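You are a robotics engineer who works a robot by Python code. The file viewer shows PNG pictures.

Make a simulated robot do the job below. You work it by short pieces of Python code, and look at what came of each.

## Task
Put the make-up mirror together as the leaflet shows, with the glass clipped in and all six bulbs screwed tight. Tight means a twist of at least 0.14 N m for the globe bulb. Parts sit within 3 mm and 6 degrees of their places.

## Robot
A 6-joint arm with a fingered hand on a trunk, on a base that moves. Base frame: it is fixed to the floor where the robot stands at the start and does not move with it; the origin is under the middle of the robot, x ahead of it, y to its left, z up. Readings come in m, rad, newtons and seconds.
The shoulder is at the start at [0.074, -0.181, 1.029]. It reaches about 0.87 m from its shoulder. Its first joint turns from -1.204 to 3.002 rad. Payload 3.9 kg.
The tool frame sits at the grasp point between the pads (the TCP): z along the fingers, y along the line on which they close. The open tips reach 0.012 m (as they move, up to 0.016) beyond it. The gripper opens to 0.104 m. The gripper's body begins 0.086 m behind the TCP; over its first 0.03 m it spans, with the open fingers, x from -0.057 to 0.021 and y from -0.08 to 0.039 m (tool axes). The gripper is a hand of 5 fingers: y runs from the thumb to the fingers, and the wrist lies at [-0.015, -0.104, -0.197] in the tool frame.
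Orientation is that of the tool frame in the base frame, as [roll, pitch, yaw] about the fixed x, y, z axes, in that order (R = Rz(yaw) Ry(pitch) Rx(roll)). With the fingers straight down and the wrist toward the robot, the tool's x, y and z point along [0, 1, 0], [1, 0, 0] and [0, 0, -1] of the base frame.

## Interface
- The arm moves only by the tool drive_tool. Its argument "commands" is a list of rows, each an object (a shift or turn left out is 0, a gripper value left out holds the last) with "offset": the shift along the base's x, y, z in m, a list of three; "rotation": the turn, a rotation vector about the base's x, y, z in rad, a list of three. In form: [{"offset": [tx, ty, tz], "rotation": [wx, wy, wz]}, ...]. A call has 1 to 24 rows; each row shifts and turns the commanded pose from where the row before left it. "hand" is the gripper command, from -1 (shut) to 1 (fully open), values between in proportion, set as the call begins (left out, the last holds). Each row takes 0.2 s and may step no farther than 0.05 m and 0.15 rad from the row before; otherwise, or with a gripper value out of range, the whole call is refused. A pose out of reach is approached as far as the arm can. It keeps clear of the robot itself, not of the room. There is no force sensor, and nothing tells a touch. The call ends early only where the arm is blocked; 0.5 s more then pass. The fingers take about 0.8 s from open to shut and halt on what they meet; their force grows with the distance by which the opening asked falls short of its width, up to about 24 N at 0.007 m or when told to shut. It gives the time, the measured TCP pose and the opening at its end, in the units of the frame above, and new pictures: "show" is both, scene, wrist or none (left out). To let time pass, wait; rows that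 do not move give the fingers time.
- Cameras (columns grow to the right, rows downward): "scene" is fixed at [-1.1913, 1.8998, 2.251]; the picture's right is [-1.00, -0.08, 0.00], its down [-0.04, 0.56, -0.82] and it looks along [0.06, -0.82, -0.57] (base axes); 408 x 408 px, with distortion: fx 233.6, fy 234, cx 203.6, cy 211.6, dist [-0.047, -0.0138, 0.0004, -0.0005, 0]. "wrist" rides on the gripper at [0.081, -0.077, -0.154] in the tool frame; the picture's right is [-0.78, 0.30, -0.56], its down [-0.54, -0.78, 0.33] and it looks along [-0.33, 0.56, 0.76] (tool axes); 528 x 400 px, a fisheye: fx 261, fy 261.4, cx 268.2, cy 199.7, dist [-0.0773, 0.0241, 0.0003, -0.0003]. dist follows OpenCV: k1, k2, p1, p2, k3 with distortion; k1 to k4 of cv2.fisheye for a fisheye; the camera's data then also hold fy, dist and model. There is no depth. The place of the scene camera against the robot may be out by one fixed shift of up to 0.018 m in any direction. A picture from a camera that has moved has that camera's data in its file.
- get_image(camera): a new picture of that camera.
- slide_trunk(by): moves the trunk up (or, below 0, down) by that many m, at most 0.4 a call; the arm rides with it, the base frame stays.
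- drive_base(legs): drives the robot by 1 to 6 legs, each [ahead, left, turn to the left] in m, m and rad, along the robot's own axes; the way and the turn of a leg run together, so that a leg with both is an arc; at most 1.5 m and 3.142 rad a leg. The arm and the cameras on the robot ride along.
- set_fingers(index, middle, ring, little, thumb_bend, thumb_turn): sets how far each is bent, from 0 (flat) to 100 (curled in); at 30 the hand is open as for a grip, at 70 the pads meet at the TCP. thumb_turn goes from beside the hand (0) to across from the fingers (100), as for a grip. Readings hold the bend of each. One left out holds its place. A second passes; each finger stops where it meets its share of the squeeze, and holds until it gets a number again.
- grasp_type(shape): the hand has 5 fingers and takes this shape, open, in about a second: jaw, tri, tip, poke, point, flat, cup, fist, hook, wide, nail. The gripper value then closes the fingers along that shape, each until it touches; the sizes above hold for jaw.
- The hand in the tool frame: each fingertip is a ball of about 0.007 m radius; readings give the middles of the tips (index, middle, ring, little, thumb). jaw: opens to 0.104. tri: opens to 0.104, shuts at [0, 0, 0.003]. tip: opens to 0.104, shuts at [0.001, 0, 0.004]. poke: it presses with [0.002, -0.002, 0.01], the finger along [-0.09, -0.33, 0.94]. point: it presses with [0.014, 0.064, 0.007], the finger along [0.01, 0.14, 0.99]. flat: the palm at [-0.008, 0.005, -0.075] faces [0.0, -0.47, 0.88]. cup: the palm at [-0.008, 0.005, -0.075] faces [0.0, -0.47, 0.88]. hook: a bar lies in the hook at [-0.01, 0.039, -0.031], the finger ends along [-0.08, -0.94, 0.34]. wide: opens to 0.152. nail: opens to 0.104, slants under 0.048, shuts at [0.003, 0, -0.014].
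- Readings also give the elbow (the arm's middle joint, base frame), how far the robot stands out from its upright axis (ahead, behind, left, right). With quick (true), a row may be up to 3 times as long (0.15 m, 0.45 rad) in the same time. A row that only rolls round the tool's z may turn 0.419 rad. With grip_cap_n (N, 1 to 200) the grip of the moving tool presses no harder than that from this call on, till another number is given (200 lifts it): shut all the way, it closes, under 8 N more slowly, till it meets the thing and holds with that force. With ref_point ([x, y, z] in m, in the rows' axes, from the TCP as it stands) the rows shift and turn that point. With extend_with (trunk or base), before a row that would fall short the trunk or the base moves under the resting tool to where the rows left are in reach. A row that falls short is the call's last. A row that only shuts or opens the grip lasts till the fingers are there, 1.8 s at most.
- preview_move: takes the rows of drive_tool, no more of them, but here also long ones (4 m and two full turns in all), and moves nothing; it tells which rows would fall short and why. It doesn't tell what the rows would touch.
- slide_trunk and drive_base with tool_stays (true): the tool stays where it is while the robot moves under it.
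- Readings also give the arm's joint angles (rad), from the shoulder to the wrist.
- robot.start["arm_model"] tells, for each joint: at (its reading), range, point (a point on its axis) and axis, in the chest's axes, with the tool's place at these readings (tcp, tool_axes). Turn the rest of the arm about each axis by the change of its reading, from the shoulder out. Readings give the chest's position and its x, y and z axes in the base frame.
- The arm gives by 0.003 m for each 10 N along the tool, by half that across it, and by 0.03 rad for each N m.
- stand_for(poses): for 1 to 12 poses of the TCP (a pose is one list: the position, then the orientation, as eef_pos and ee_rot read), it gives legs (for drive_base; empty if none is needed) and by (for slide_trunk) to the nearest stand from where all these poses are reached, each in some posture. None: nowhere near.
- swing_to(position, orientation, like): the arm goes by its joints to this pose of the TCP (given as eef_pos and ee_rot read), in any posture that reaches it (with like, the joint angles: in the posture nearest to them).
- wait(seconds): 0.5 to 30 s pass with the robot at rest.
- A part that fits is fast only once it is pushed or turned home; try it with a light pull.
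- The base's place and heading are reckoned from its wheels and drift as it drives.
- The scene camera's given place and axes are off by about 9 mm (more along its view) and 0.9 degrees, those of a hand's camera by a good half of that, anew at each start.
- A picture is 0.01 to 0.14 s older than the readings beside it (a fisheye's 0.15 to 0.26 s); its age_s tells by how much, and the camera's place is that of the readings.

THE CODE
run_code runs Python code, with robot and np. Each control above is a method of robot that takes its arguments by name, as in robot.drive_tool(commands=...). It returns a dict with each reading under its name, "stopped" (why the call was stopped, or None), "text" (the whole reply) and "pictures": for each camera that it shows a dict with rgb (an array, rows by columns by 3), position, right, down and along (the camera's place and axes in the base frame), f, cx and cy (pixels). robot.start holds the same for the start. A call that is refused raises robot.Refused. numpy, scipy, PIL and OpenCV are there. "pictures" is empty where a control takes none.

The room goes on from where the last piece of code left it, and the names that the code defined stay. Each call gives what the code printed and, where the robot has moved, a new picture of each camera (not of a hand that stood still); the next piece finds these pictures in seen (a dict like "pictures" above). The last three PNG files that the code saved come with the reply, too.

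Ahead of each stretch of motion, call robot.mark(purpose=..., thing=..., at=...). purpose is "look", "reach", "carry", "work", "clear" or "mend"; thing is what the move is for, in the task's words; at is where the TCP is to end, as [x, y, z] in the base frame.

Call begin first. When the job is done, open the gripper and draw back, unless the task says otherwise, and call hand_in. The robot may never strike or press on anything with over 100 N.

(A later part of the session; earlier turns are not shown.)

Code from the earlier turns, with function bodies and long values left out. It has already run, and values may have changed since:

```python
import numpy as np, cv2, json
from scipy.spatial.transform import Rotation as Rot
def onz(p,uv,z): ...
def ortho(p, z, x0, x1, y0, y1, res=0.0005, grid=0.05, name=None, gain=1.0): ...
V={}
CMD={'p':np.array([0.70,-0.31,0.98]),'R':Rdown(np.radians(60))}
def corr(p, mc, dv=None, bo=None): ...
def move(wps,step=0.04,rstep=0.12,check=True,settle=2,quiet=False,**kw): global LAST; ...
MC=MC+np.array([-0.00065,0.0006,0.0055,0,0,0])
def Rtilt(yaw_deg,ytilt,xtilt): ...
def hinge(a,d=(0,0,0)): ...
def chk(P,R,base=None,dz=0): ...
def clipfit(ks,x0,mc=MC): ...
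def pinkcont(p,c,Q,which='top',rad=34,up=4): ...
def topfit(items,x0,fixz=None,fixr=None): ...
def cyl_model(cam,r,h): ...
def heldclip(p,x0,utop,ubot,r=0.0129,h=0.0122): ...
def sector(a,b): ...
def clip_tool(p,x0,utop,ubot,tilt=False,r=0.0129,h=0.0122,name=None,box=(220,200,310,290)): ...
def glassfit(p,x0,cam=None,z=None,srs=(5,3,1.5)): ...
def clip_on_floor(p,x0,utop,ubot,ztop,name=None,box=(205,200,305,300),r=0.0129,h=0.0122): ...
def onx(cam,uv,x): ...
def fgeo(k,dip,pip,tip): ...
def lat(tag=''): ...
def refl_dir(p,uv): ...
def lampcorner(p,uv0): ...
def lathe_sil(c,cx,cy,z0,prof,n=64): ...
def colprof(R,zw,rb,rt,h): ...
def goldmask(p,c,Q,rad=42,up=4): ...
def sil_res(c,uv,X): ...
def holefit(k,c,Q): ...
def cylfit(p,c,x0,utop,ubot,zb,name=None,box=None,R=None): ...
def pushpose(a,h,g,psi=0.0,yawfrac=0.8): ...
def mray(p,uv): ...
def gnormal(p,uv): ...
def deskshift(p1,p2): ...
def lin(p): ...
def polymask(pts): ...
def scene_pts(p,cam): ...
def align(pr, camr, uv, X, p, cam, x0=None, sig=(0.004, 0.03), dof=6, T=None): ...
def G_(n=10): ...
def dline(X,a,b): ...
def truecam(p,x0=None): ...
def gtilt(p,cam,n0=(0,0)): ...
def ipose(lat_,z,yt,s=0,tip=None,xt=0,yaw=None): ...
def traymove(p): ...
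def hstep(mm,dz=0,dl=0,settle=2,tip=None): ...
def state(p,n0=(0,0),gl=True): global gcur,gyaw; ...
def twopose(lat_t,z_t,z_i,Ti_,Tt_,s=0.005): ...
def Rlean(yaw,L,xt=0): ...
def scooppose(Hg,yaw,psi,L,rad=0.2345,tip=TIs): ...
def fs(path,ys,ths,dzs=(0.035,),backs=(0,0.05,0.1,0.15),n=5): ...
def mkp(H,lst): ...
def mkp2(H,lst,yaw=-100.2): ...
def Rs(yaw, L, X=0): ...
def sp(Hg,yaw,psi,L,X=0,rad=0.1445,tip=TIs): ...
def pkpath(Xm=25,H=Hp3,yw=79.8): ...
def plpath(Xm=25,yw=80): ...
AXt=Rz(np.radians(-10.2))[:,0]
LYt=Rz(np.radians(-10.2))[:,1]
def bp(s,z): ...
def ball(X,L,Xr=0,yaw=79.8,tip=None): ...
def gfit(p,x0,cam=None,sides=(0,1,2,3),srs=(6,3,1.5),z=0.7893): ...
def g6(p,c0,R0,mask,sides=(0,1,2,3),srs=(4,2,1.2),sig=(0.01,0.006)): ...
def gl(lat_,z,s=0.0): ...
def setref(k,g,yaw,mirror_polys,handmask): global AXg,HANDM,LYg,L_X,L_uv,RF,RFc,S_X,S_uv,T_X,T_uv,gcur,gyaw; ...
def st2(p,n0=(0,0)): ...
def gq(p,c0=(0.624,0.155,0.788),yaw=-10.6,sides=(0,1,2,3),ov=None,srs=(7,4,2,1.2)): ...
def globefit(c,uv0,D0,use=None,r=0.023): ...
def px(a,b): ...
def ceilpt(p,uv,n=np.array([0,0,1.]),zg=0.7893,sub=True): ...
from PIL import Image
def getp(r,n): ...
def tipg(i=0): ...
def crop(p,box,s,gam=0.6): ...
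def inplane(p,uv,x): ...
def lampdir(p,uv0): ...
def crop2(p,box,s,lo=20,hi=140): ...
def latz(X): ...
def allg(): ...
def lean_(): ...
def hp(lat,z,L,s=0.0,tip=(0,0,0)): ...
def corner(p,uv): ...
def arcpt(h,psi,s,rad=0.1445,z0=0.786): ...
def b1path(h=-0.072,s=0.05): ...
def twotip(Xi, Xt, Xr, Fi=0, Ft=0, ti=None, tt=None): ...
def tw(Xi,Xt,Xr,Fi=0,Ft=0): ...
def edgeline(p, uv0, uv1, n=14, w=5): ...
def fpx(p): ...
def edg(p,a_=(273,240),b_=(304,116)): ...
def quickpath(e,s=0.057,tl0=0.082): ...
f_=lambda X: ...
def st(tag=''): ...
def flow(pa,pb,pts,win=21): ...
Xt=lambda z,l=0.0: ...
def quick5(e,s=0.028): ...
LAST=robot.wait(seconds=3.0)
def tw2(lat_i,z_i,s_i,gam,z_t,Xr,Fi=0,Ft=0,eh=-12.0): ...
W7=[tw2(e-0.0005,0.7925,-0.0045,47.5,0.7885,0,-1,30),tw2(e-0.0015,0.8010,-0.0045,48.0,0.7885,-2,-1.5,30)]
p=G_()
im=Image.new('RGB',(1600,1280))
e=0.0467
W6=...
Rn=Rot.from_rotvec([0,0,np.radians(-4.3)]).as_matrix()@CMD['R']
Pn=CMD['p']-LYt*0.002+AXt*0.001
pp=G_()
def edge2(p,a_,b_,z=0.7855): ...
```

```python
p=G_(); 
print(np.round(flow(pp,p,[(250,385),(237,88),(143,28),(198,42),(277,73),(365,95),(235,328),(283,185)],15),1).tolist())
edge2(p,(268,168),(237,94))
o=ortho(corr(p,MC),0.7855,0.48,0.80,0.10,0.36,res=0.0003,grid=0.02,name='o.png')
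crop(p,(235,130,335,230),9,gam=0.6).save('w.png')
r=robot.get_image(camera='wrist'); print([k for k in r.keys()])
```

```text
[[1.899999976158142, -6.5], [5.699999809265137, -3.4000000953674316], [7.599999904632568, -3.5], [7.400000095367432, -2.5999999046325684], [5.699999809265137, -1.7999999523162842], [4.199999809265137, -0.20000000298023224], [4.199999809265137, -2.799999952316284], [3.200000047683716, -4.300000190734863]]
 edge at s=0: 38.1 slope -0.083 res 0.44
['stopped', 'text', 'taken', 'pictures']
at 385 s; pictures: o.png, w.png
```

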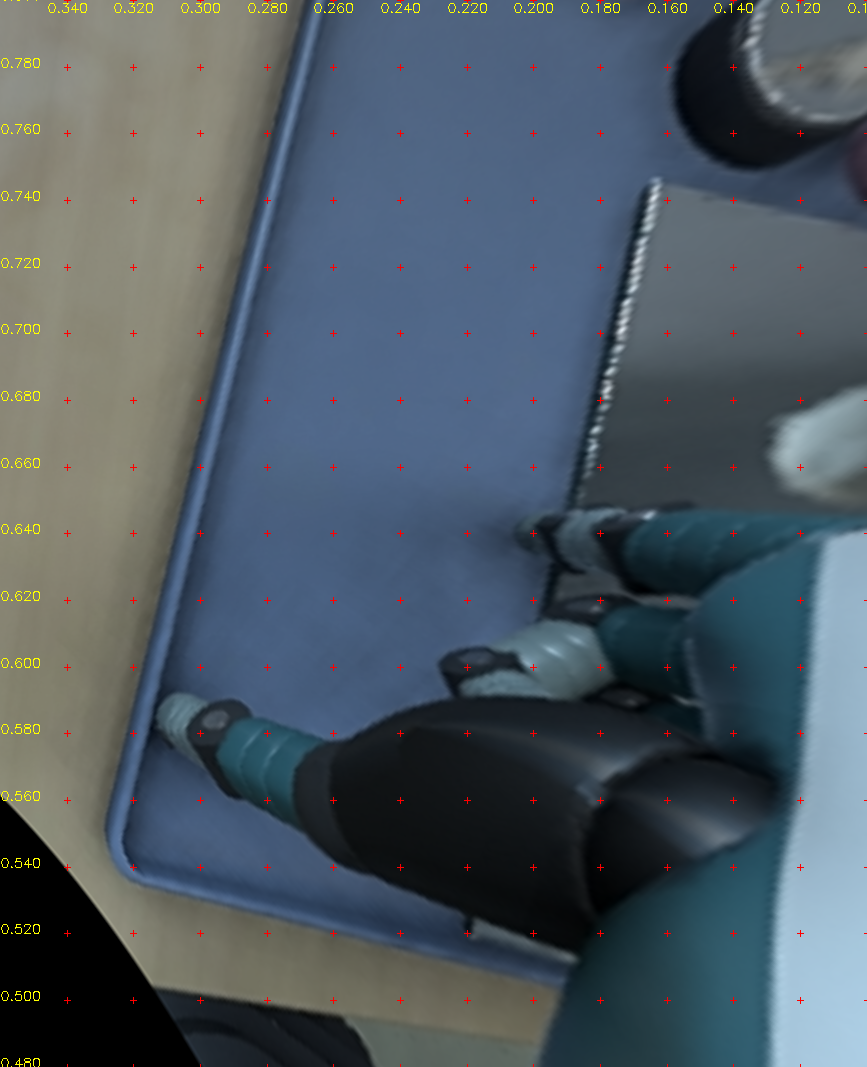

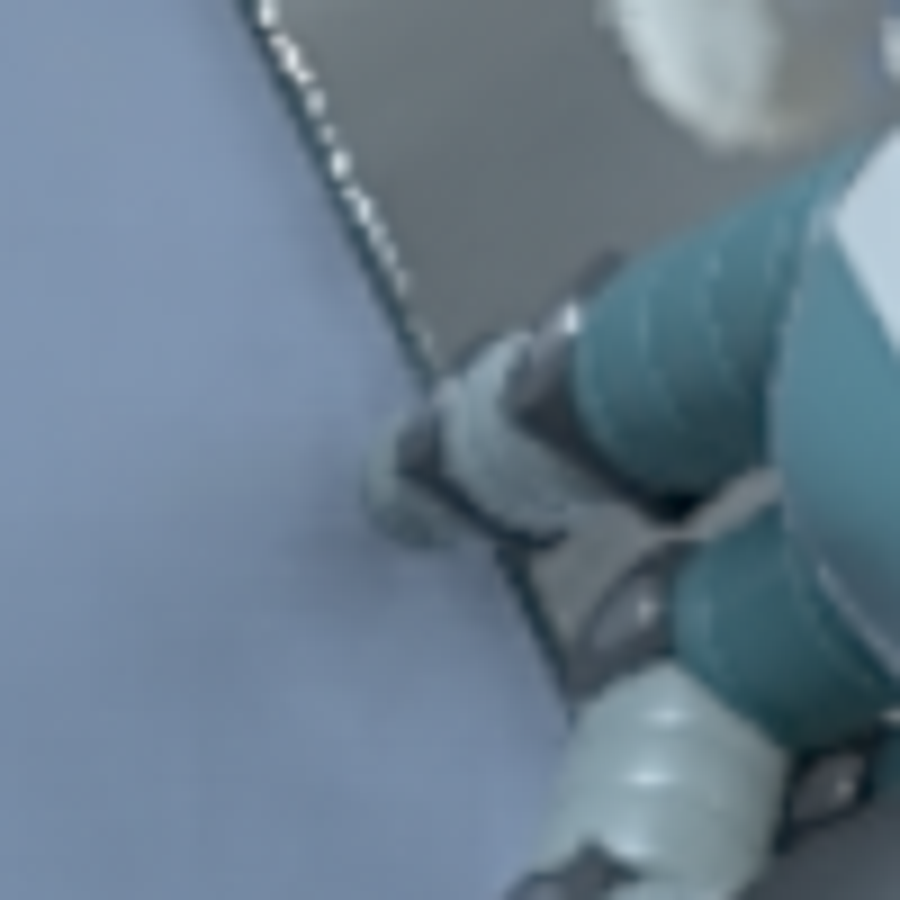

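```python
def rotz(R,d): return Rot.from_rotvec([0,0,np.radians(d)]).as_matrix()@R
P0_=CMD['p'].copy()+LYt*0.002; R0_=CMD['R'].copy()
move([(P0_,rotz(R0_,-7))],step=0.002,rstep=0.03,settle=3,quiet=True); st('wedged'); print(LAST['fingertips'][0],LAST['fingertips'][4])
pp=G_()
o=ortho(corr(pp,MC),0.7855,0.48,0.80,0.10,0.36,res=0.0003,grid=0.02,name='o.png')
crop(pp,(235,130,335,230),9,gam=0.6).save('w.png')
```

```text
wedged t 387.6 th [141.7 -63.3 788.7] idx [ 40.4   0.4 792.3] mid [ 91.9 -40.1 838. ] ring [ 86.5 -55.8 846. ] lean -2.78 dp [ 5.1 -0.4 10.3] rot [ 2. -6. 14.] bend [30.0, 93.0, 95.0, 96.0, 30.0, 100.0] None
[0.0, 0.0581, 0.0017] [-0.0045, -0.0615, -0.0005]
at 388 s; pictures: scene, wrist, o.png, w.png
```

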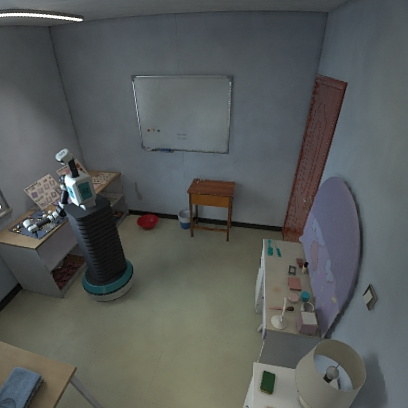

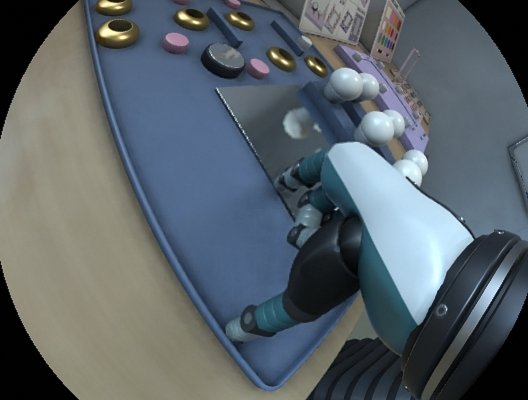

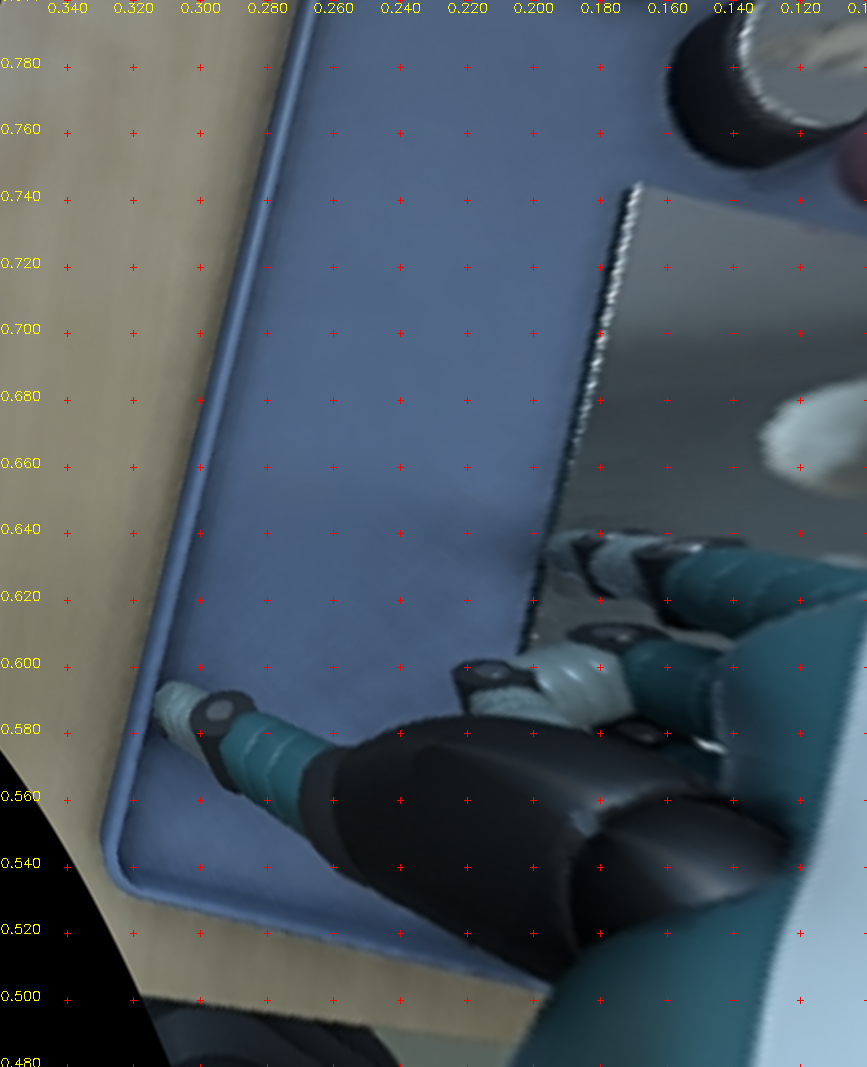

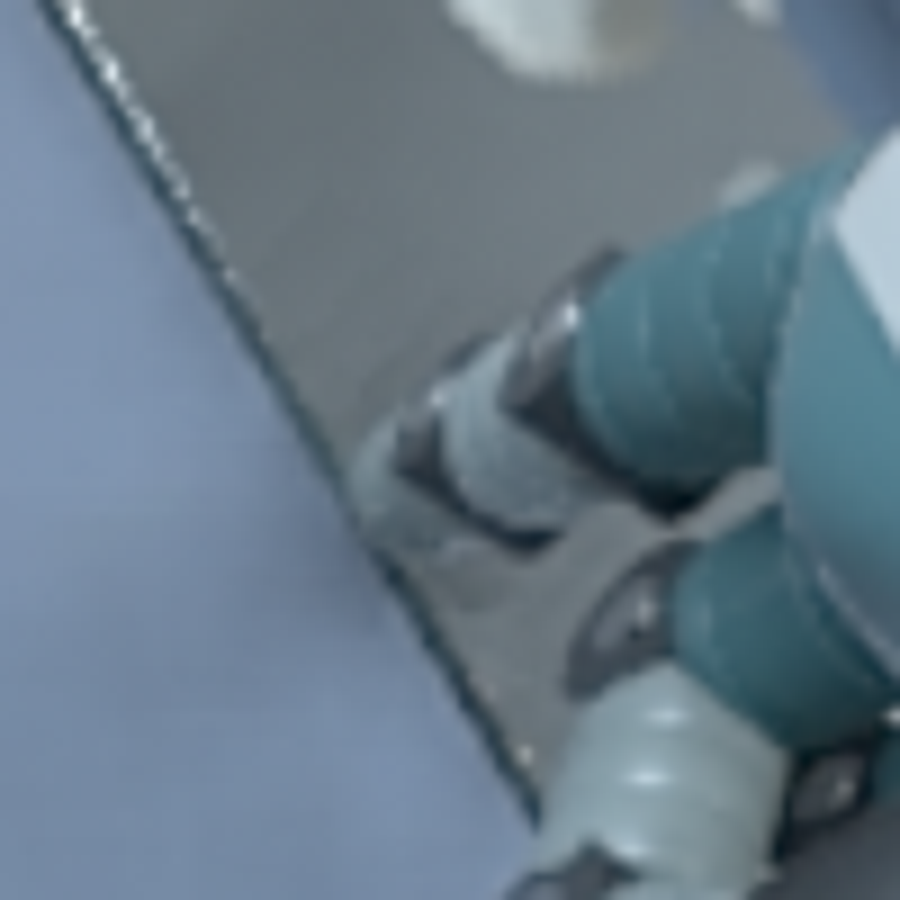

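```python
import time
a=robot.get_image(camera='scene'); b=robot.get_image(camera='wrist')
from PIL import Image
print(a.keys())
pa=a['pictures']['scene']; pb=b['pictures']['wrist']
Image.fromarray(pa['rgb'].astype(np.uint8)).resize((1224,1224),Image.LANCZOS).save('s.png')
Image.fromarray(pb['rgb'].astype(np.uint8)).resize((1056,800),Image.LANCZOS).save('w.png')
print(LAST['text'] if 'text' in LAST else LAST.keys())
```

```text
dict_keys(['stopped', 'text', 'taken', 'pictures'])
time: 387.6
eef_pos: [0.6139, 0.2522, 0.7912]
ee_rot: [3.093, -0.006, 0.346]
finger_gap: 0.0984
shape: tip
bend: [30.0, 93.0, 95.0, 96.0, 30.0, 100.0]
fingertips: [[0.0, 0.0581, 0.0017], [-0.0091, -0.0045, -0.0471], [-0.0253, -0.0072, -0.0554], [-0.0357, -0.0088, -0.0624], [-0.0045, -0.0615, -0.0005]]
joint angles: [0.279, 0.185, 0.0, 1.178, -0.429, -1.805, 2.061]
elbow: [0.3239, 0.1608, 1.0125]
joints allow a turn about the tool's z of: [1.047, -4.887]
trunk travel left (down, up): [-0.419, 0.038]
robot x, y, heading: [0.0513, 0.2001, 0.948]
stands out: [0.47, 0.323, 0.284, 0.484]
chest position: [0.0355, 0.1723, 1.3154]
chest axes: [[0.5865, 0.8099, -0.0032], [-0.8099, 0.5865, 0.0013], [0.0029, 0.0018, 1.0]]
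at 388 s; pictures: s.png, w.png
```

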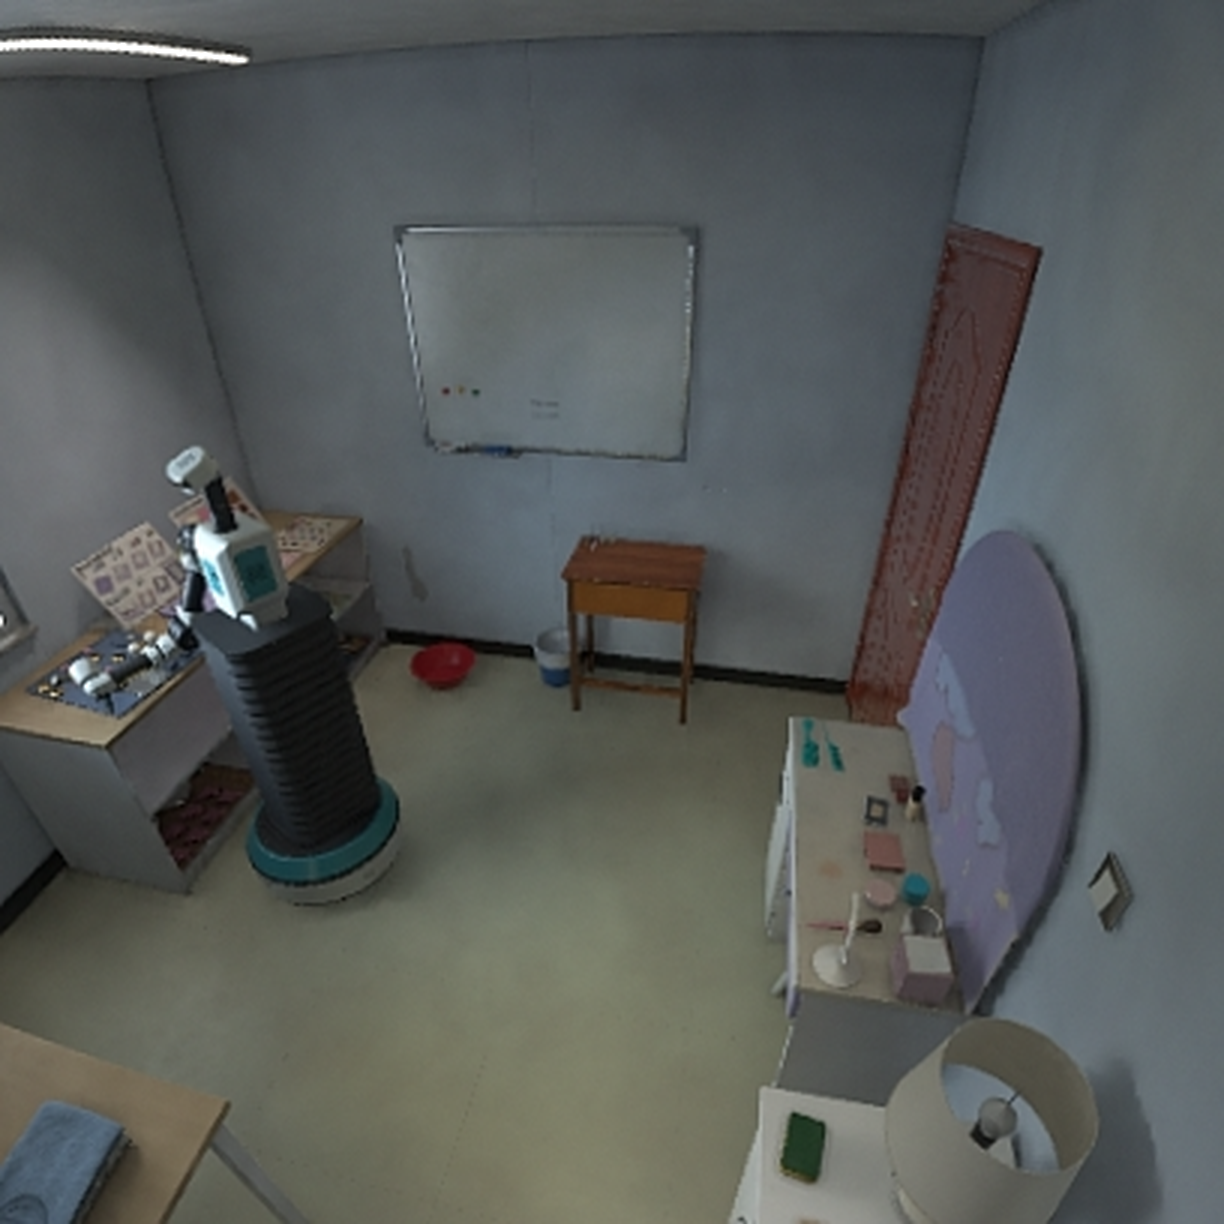

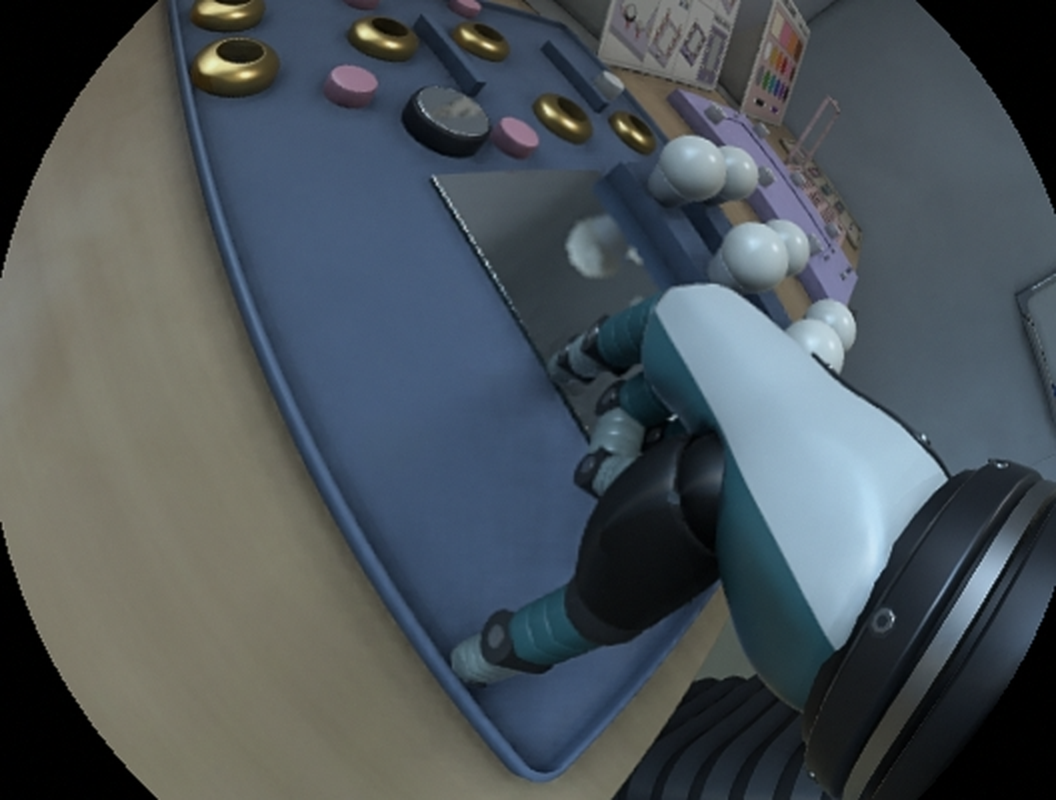

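```python
ks=list(V.keys()) if isinstance(V,dict) else range(len(V))
ks=sorted(V.keys()); print(ks[:5])
def sv(k,name,s=2,gam=0.7): crop(V[k],(0,0,528,400),s,gam).save(name)
sv(89,'a.png'); sv(186,'b.png'); sv(75,'c.png')
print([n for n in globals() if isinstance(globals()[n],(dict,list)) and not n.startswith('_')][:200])
```

```text
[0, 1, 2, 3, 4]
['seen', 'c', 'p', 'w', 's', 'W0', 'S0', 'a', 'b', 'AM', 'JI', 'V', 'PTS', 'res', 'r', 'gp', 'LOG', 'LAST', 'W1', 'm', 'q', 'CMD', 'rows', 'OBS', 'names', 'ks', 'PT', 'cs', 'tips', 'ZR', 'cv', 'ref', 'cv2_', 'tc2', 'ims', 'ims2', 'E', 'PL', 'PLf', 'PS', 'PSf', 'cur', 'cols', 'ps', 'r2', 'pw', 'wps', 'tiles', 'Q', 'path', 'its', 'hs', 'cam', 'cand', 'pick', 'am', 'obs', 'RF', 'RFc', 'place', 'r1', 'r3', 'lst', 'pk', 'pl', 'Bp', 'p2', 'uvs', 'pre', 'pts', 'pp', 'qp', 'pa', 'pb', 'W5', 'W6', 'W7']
at 388 s; pictures: a.png, b.png, c.png
```

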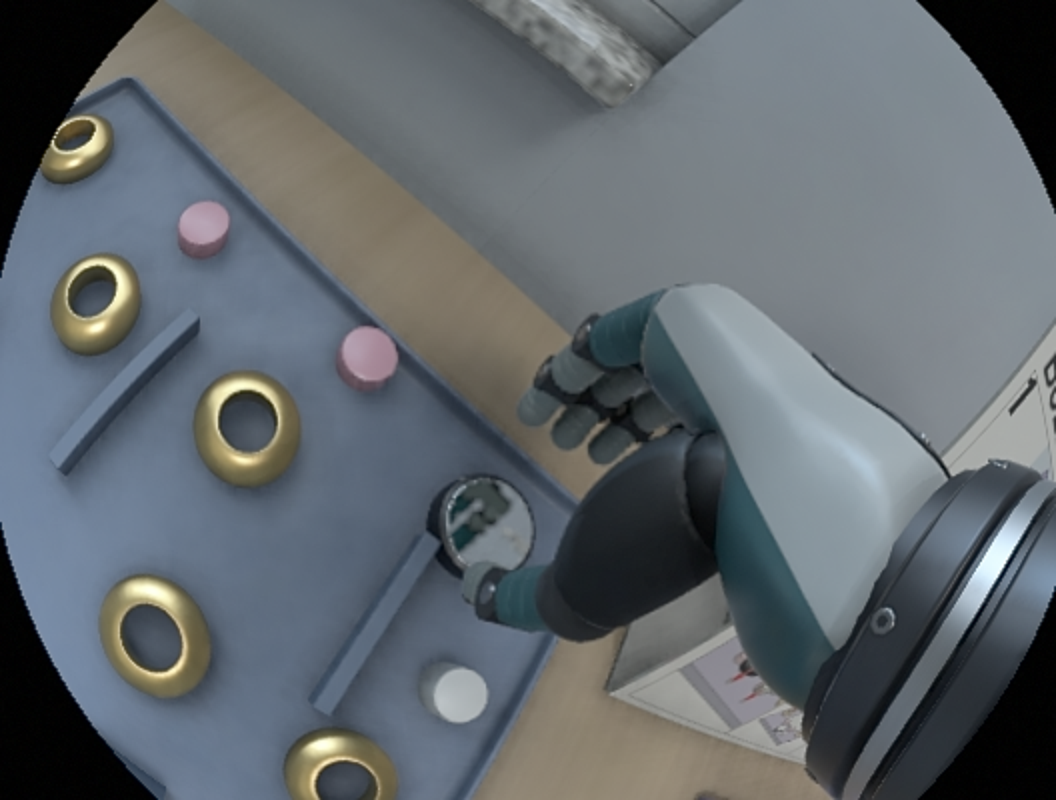

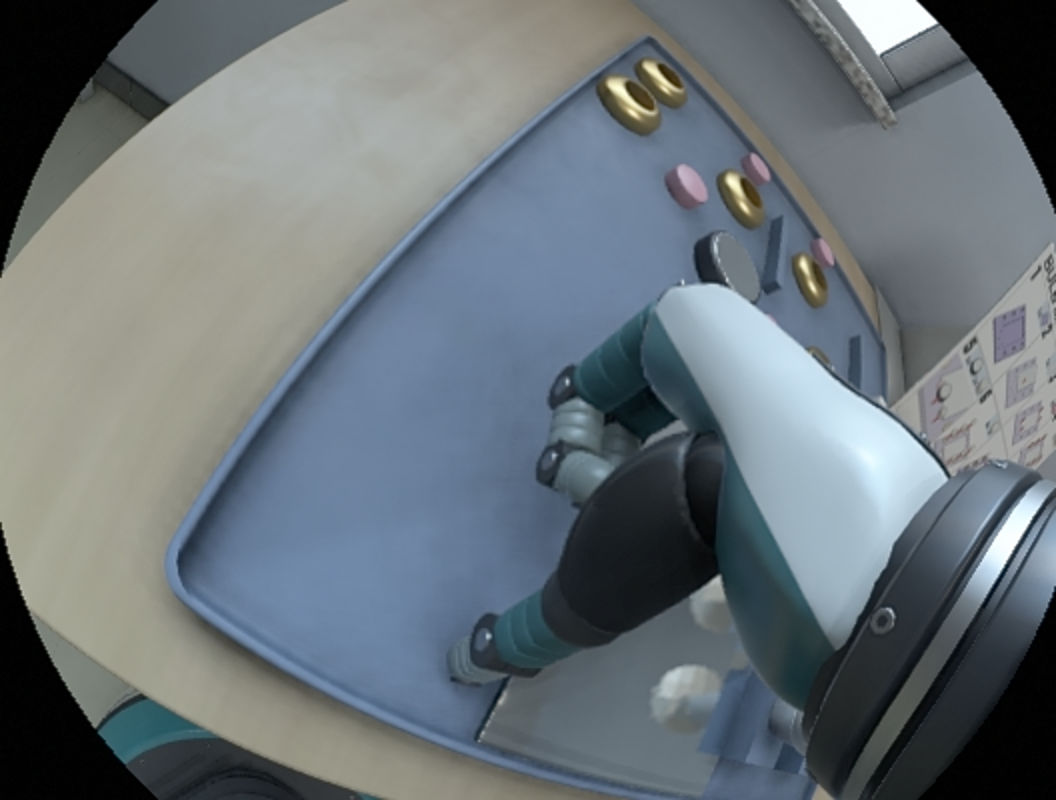

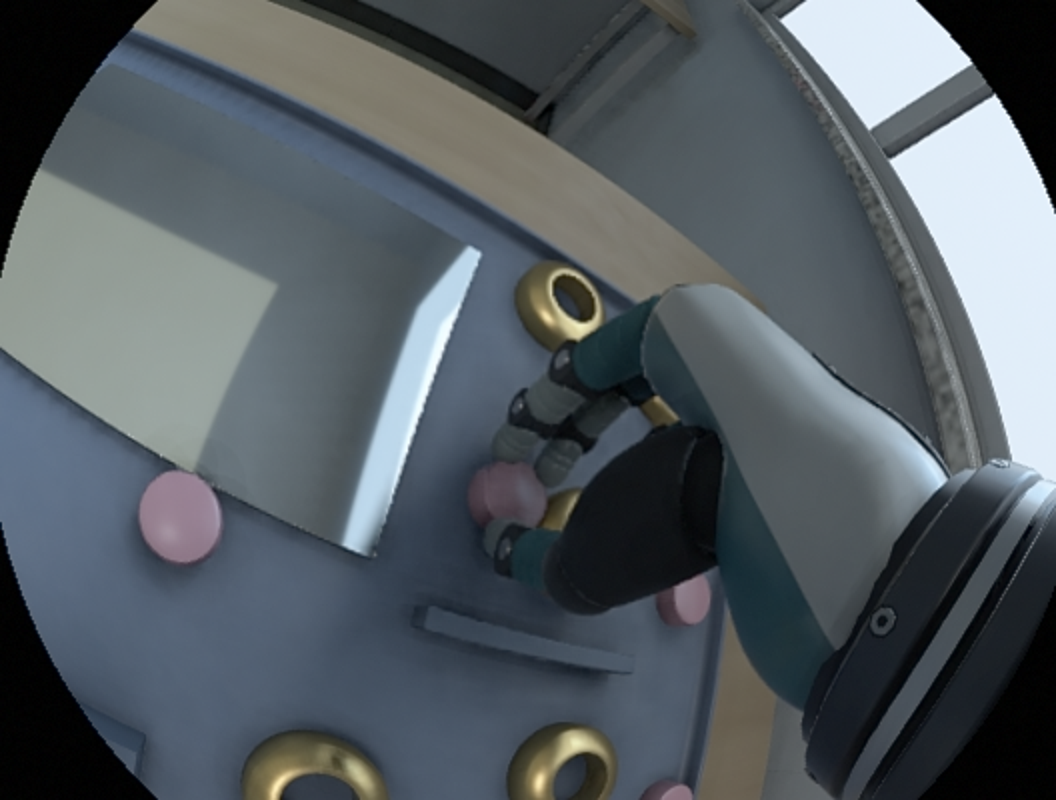

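```python
def og(k,z,box,name,res=0.0006,gam=0.7):
    p=dict(corr(V[k],MC)); p['rgb']=((np.clip(p['rgb']/255.,0,1)**gam)*255).astype(np.float32)
    return ortho(p,z,*box,res=res,grid=0.05,name=name)
og(89,0.78,(0.7,1.15,-0.3,0.35),'a.png');og(91,0.78,(0.7,1.15,-0.3,0.35),'b.png')
og(198,0.785,(0.45,1.1,-0.35,0.38),'c.png',res=0.0007)
for k in range(0,75):
    p=V[k]; print(k,np.round(p['position'],2),np.round(p['along'],2),end=' | ')
```

```text
0 [ 0.27 -0.29  1.25] [ 0.56 -0.33 -0.76] | 1 [ 0.48 -0.13  1.52] [ 0.63 -0.14 -0.76] | 2 [ 0.59 -0.34  1.13] [ 0.56  0.32 -0.76] | 3 [ 0.61 -0.03  1.11] [ 0.61  0.21 -0.76] | 4 [0.61 0.16 1.09] [ 0.48  0.43 -0.76] | 5 [0.61 0.16 1.09] [ 0.48  0.43 -0.76] | 6 [0.61 0.16 1.09] [ 0.48  0.43 -0.76] | 7 [0.61 0.16 1.09] [ 0.48  0.43 -0.76] | 8 [0.56 0.19 0.97] [ 0.56  0.35 -0.75] | 9 [0.56 0.19 0.95] [ 0.57  0.35 -0.75] | 10 [0.56 0.19 0.94] [ 0.56  0.35 -0.75] | 11 [0.56 0.19 0.94] [ 0.56  0.35 -0.75] | 12 [0.56 0.19 0.94] [ 0.56  0.35 -0.75] | 13 [0.56 0.19 0.93] [ 0.56  0.35 -0.75] | 14 [0.56 0.19 0.93] [ 0.56  0.35 -0.75] | 15 [0.56 0.19 0.93] [ 0.56  0.35 -0.75] | 16 [0.56 0.19 0.93] [ 0.57  0.35 -0.75] | 17 [0.56 0.19 0.93] [ 0.56  0.34 -0.75] | 18 [0.56 0.19 0.94] [ 0.57  0.34 -0.75] | 19 [0.56 0.17 0.95] [ 0.57  0.34 -0.75] | 20 [0.56 0.17 0.96] [ 0.57  0.35 -0.75] | 21 [0.57 0.16 0.94] [ 0.5   0.37 -0.78] | 22 [0.58 0.12 0.97] [ 0.46  0.46 -0.76] | 23 [0.58 0.11 0.94] [ 0.44  0.51 -0.74] | 24 [0.58 0.11 0.93] [ 0.44  0.51 -0.74] | 25 [0.58 0.11 0.93] [ 0.44  0.51 -0.74] | 26 [0.58 0.11 0.93] [ 0.44  0.51 -0.74] | 27 [0.59 0.13 0.93] [ 0.44  0.51 -0.74] | 28 [0.59 0.13 0.93] [ 0.44  0.51 -0.74] | 29 [0.59 0.13 0.94] [ 0.44  0.51 -0.74] | 30 [0.58 0.1  0.92] [ 0.45  0.65 -0.61] | 31 [0.58 0.1  0.92] [ 0.45  0.65 -0.61] | 32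 [0.58 0.1  0.92] [ 0.45  0.65 -0.61] | 33 [0.58 0.1  0.92] [ 0.45  0.65 -0.61] | 34 [0.58 0.11 0.91] [ 0.45  0.65 -0.61] | 35 [0.58 0.11 0.92] [ 0.45  0.65 -0.61] | 36 [0.58 0.11 0.95] [ 0.44  0.62 -0.65] | 37 [0.58 0.13 0.95] [ 0.43  0.59 -0.68] | 38 [0.59 0.14 0.95] [ 0.43  0.59 -0.68] | 39 [0.59 0.15 0.94] [ 0.44  0.58 -0.68] | 40 [0.59 0.15 0.95] [ 0.44  0.57 -0.69] | 41 [0.59 0.17 0.99] [ 0.44  0.59 -0.68] | 42 [0.6  0.19 0.95] [ 0.44  0.59 -0.68] | 43 [0.6  0.19 0.95] [ 0.44  0.57 -0.69] | 44 [0.6  0.18 0.95] [ 0.44  0.58 -0.69] | 45 [0.6  0.21 0.95] [ 0.44  0.59 -0.68] | 46 [0.6  0.21 0.94] [ 0.44  0.58 -0.69] | 47 [0.6  0.2  0.94] [ 0.44  0.58 -0.69] | 48 [0.6  0.17 0.97] [ 0.44  0.59 -0.68] | 49 [0.6  0.17 0.98] [ 0.42  0.45 -0.79] | 50 [0.6  0.17 0.98] [ 0.42  0.45 -0.79] | 51 [0.61 0.18 0.95] [ 0.4   0.45 -0.8 ] | 52 [0.61 0.18 0.94] [ 0.41  0.46 -0.79] | 53 [0.6  0.18 0.94] [ 0.41  0.45 -0.79] | 54 [0.6  0.17 0.94] [ 0.41  0.47 -0.78] | 55 [0.6  0.17 0.94] [ 0.41  0.47 -0.78] | 56 [0.6  0.17 0.96] [ 0.41  0.47 -0.78] | 57 [0.6  0.17 0.96] [ 0.41  0.47 -0.78] | 58 [0.61 0.17 0.94] [ 0.4   0.48 -0.78] | 59 [0.61 0.17 0.94] [ 0.41  0.48 -0.78] | 60 [0.61 0.17 0.94] [ 0.41  0.48 -0.77] | 61 [0.6  0.15 0.94] [ 0.42  0.56 -0.72] | 62 [0.6  0.15 0.94] [ 0.42  0.56 -0.72] | 63 [0.6  0.11 0.97] [ 0.45  0.55 -0.7 ] | 64 [0.47 0.14 0.96] [ 0.45  0.55 -0.7 ] | 65 [0.45 0.14 1.  ] [ 0.43  0.48 -0.76] | 66 [0.46 0.1  0.97] [ 0.38  0.52 -0.77] | 67 [0.46 0.1  0.95] [ 0.38  0.52 -0.77] | 68 [0.51 0.12 0.98] [ 0.38  0.52 -0.77] | 69 [0.72 0.13 0.95] [ 0.49  0.43 -0.76] | 70 [0.72 0.13 0.95] [ 0.49  0.43 -0.76] | 71 [0.73 0.12 0.95] [ 0.49  0.43 -0.76] | 72 [0.73 0.12 0.95] [ 0.49  0.43 -0.76] | 73 [0.73 0.12 0.95] [ 0.49  0.43 -0.76] | 74 [0.74 0.12 0.95] [ 0.49  0.43 -0.76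] |
at 388 s; pictures: a.png, b.png, c.png
```

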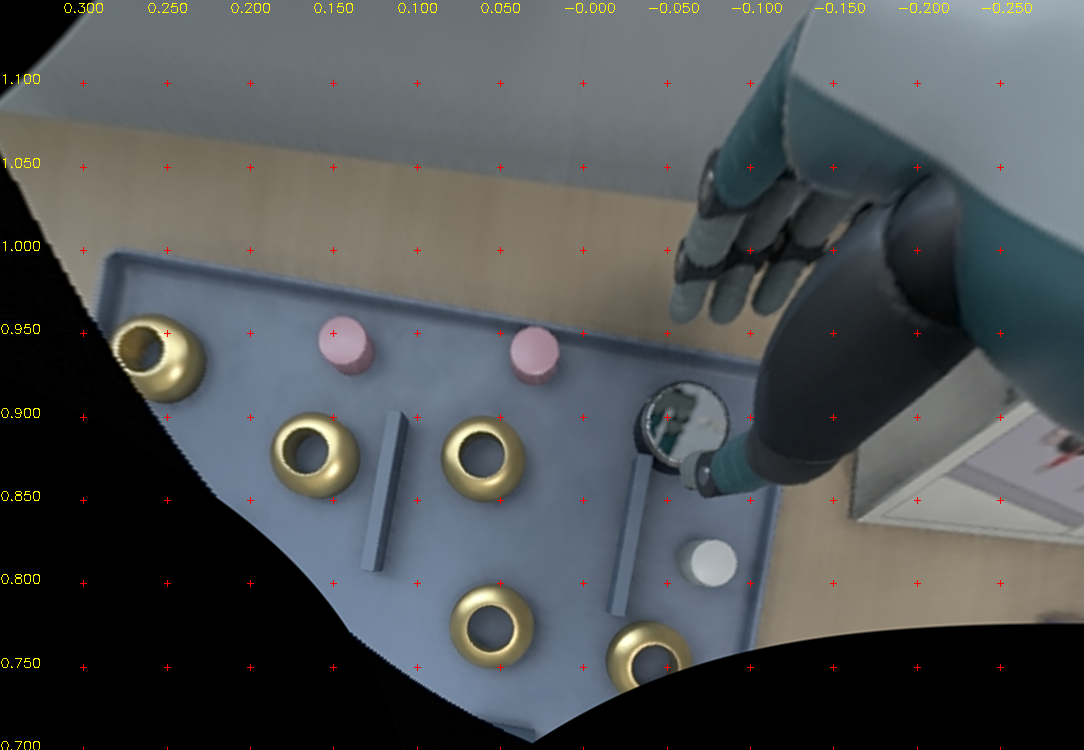

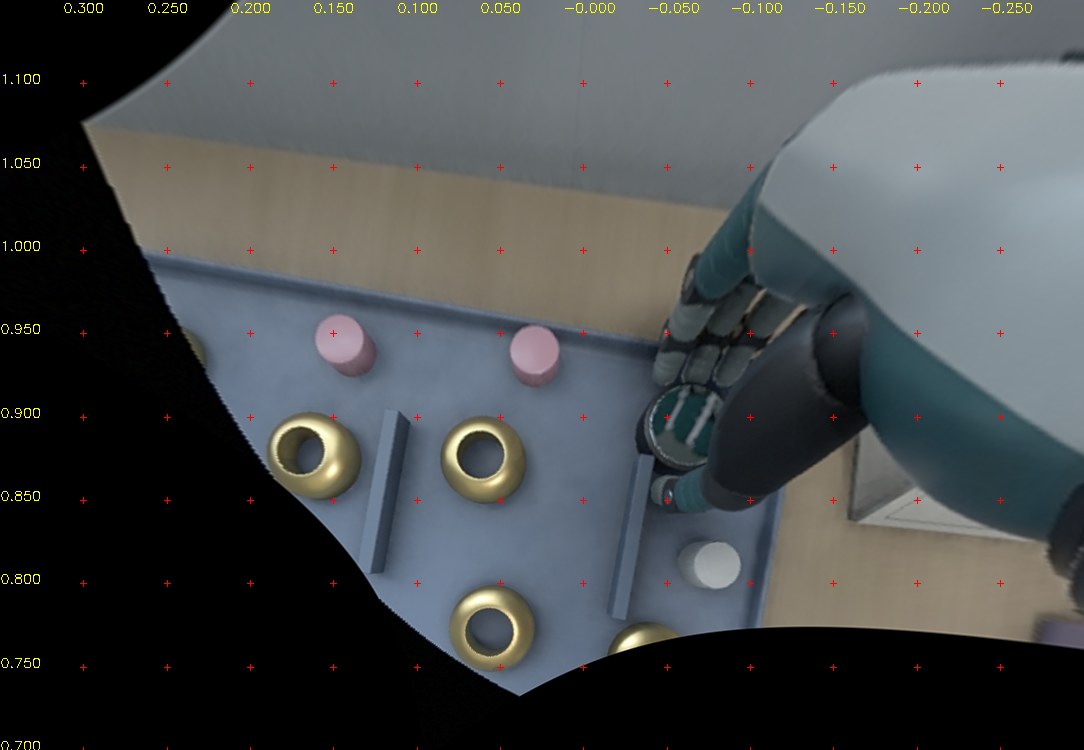

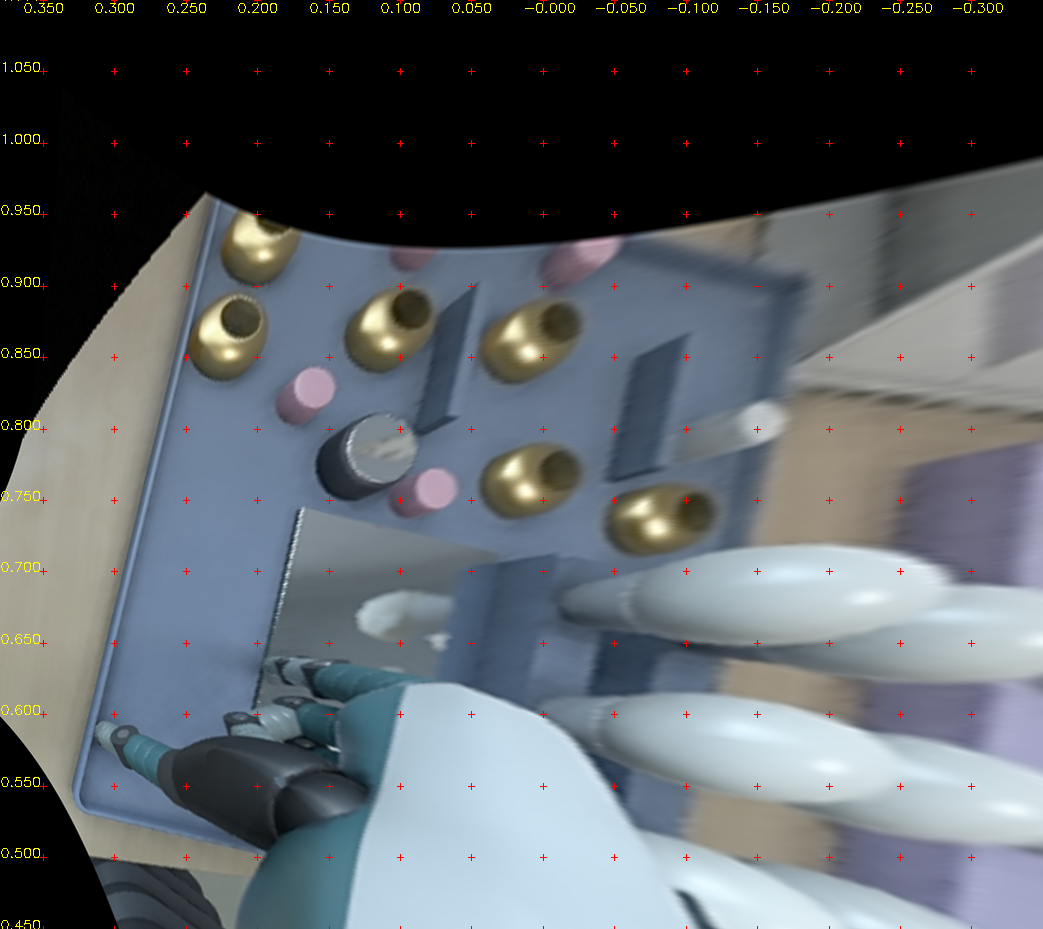

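```python
sv(1,'a.png');sv(3,'b.png');sv(2,'c.png')
```

```text
at 388 s; pictures: a.png, b.png, c.png
```

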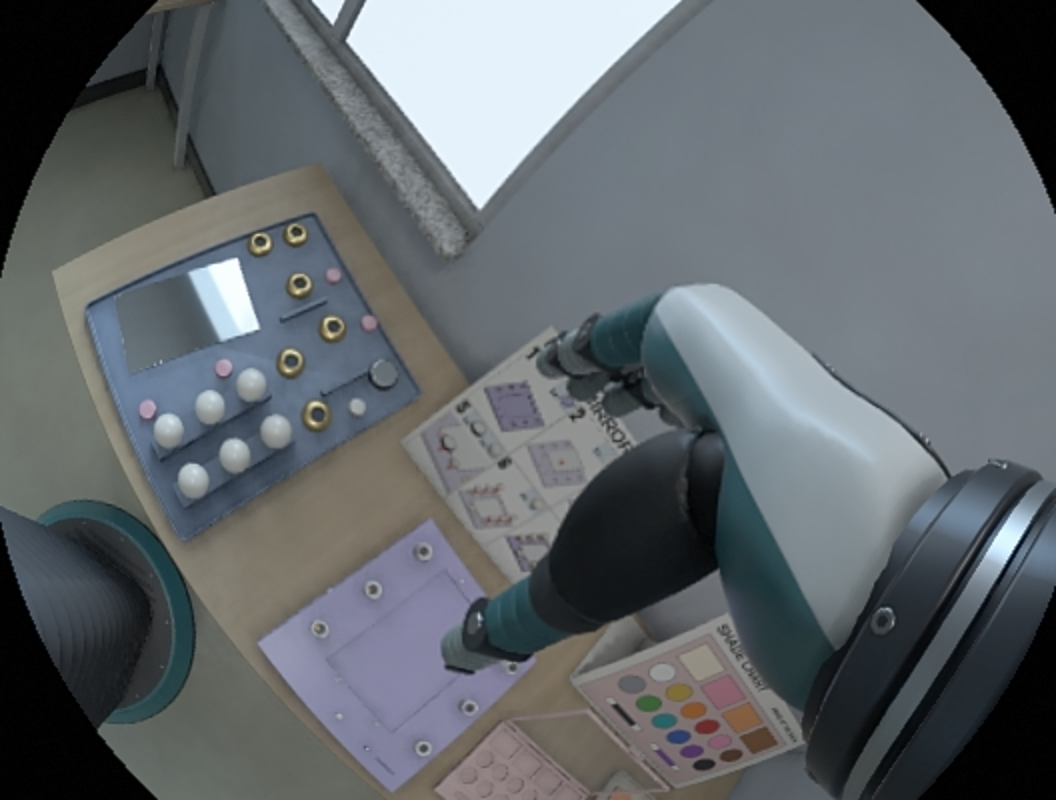

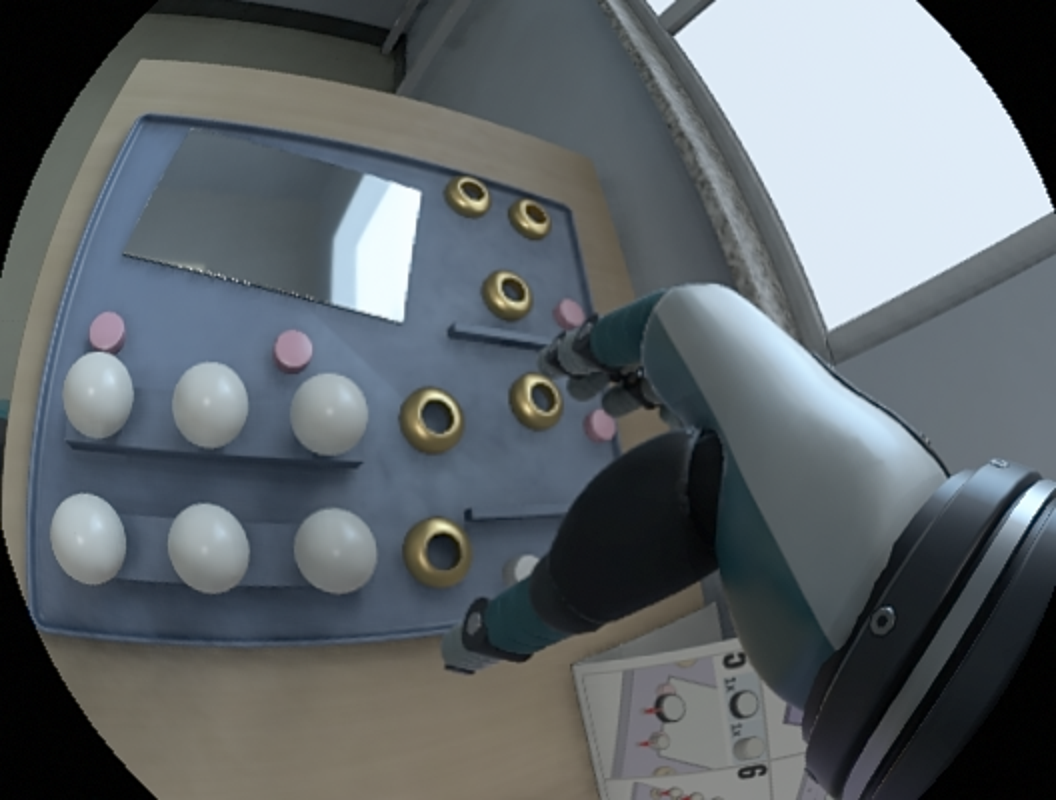

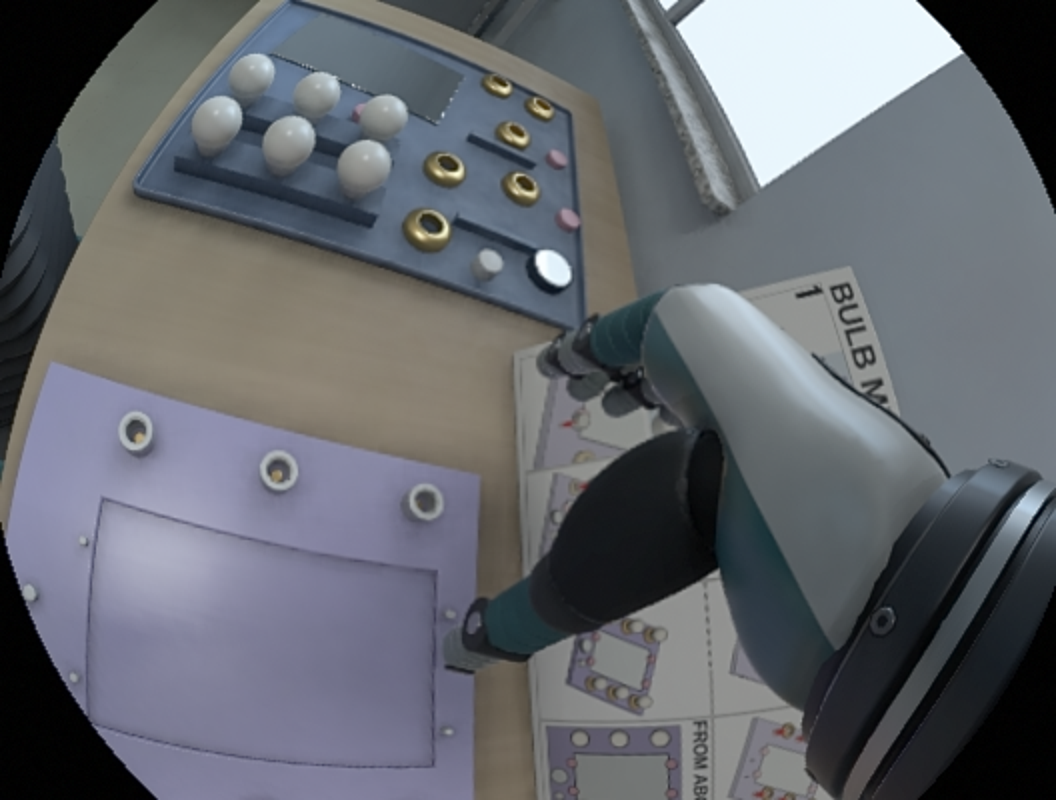

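```python
tiles=[]
X0=np.array([1.05,0.05,0.95])
cand=[(1,(232,122)),(2,(365,105)),(89,(322,42)),(186,(445,57)),(91,(322,30))]
im=Image.new('RGB',(5*320,320))
for i,(k,(u,v)) in enumerate(cand):
    im.paste(crop(V[k],(u-20,v-20,u+20,v+20),8,0.8),(i*320,0))
im.save('a.png')
crop(V[1],(40,0,200,130),7,0.6).save('b.png')
```

```text
at 388 s; pictures: a.png, b.png
```

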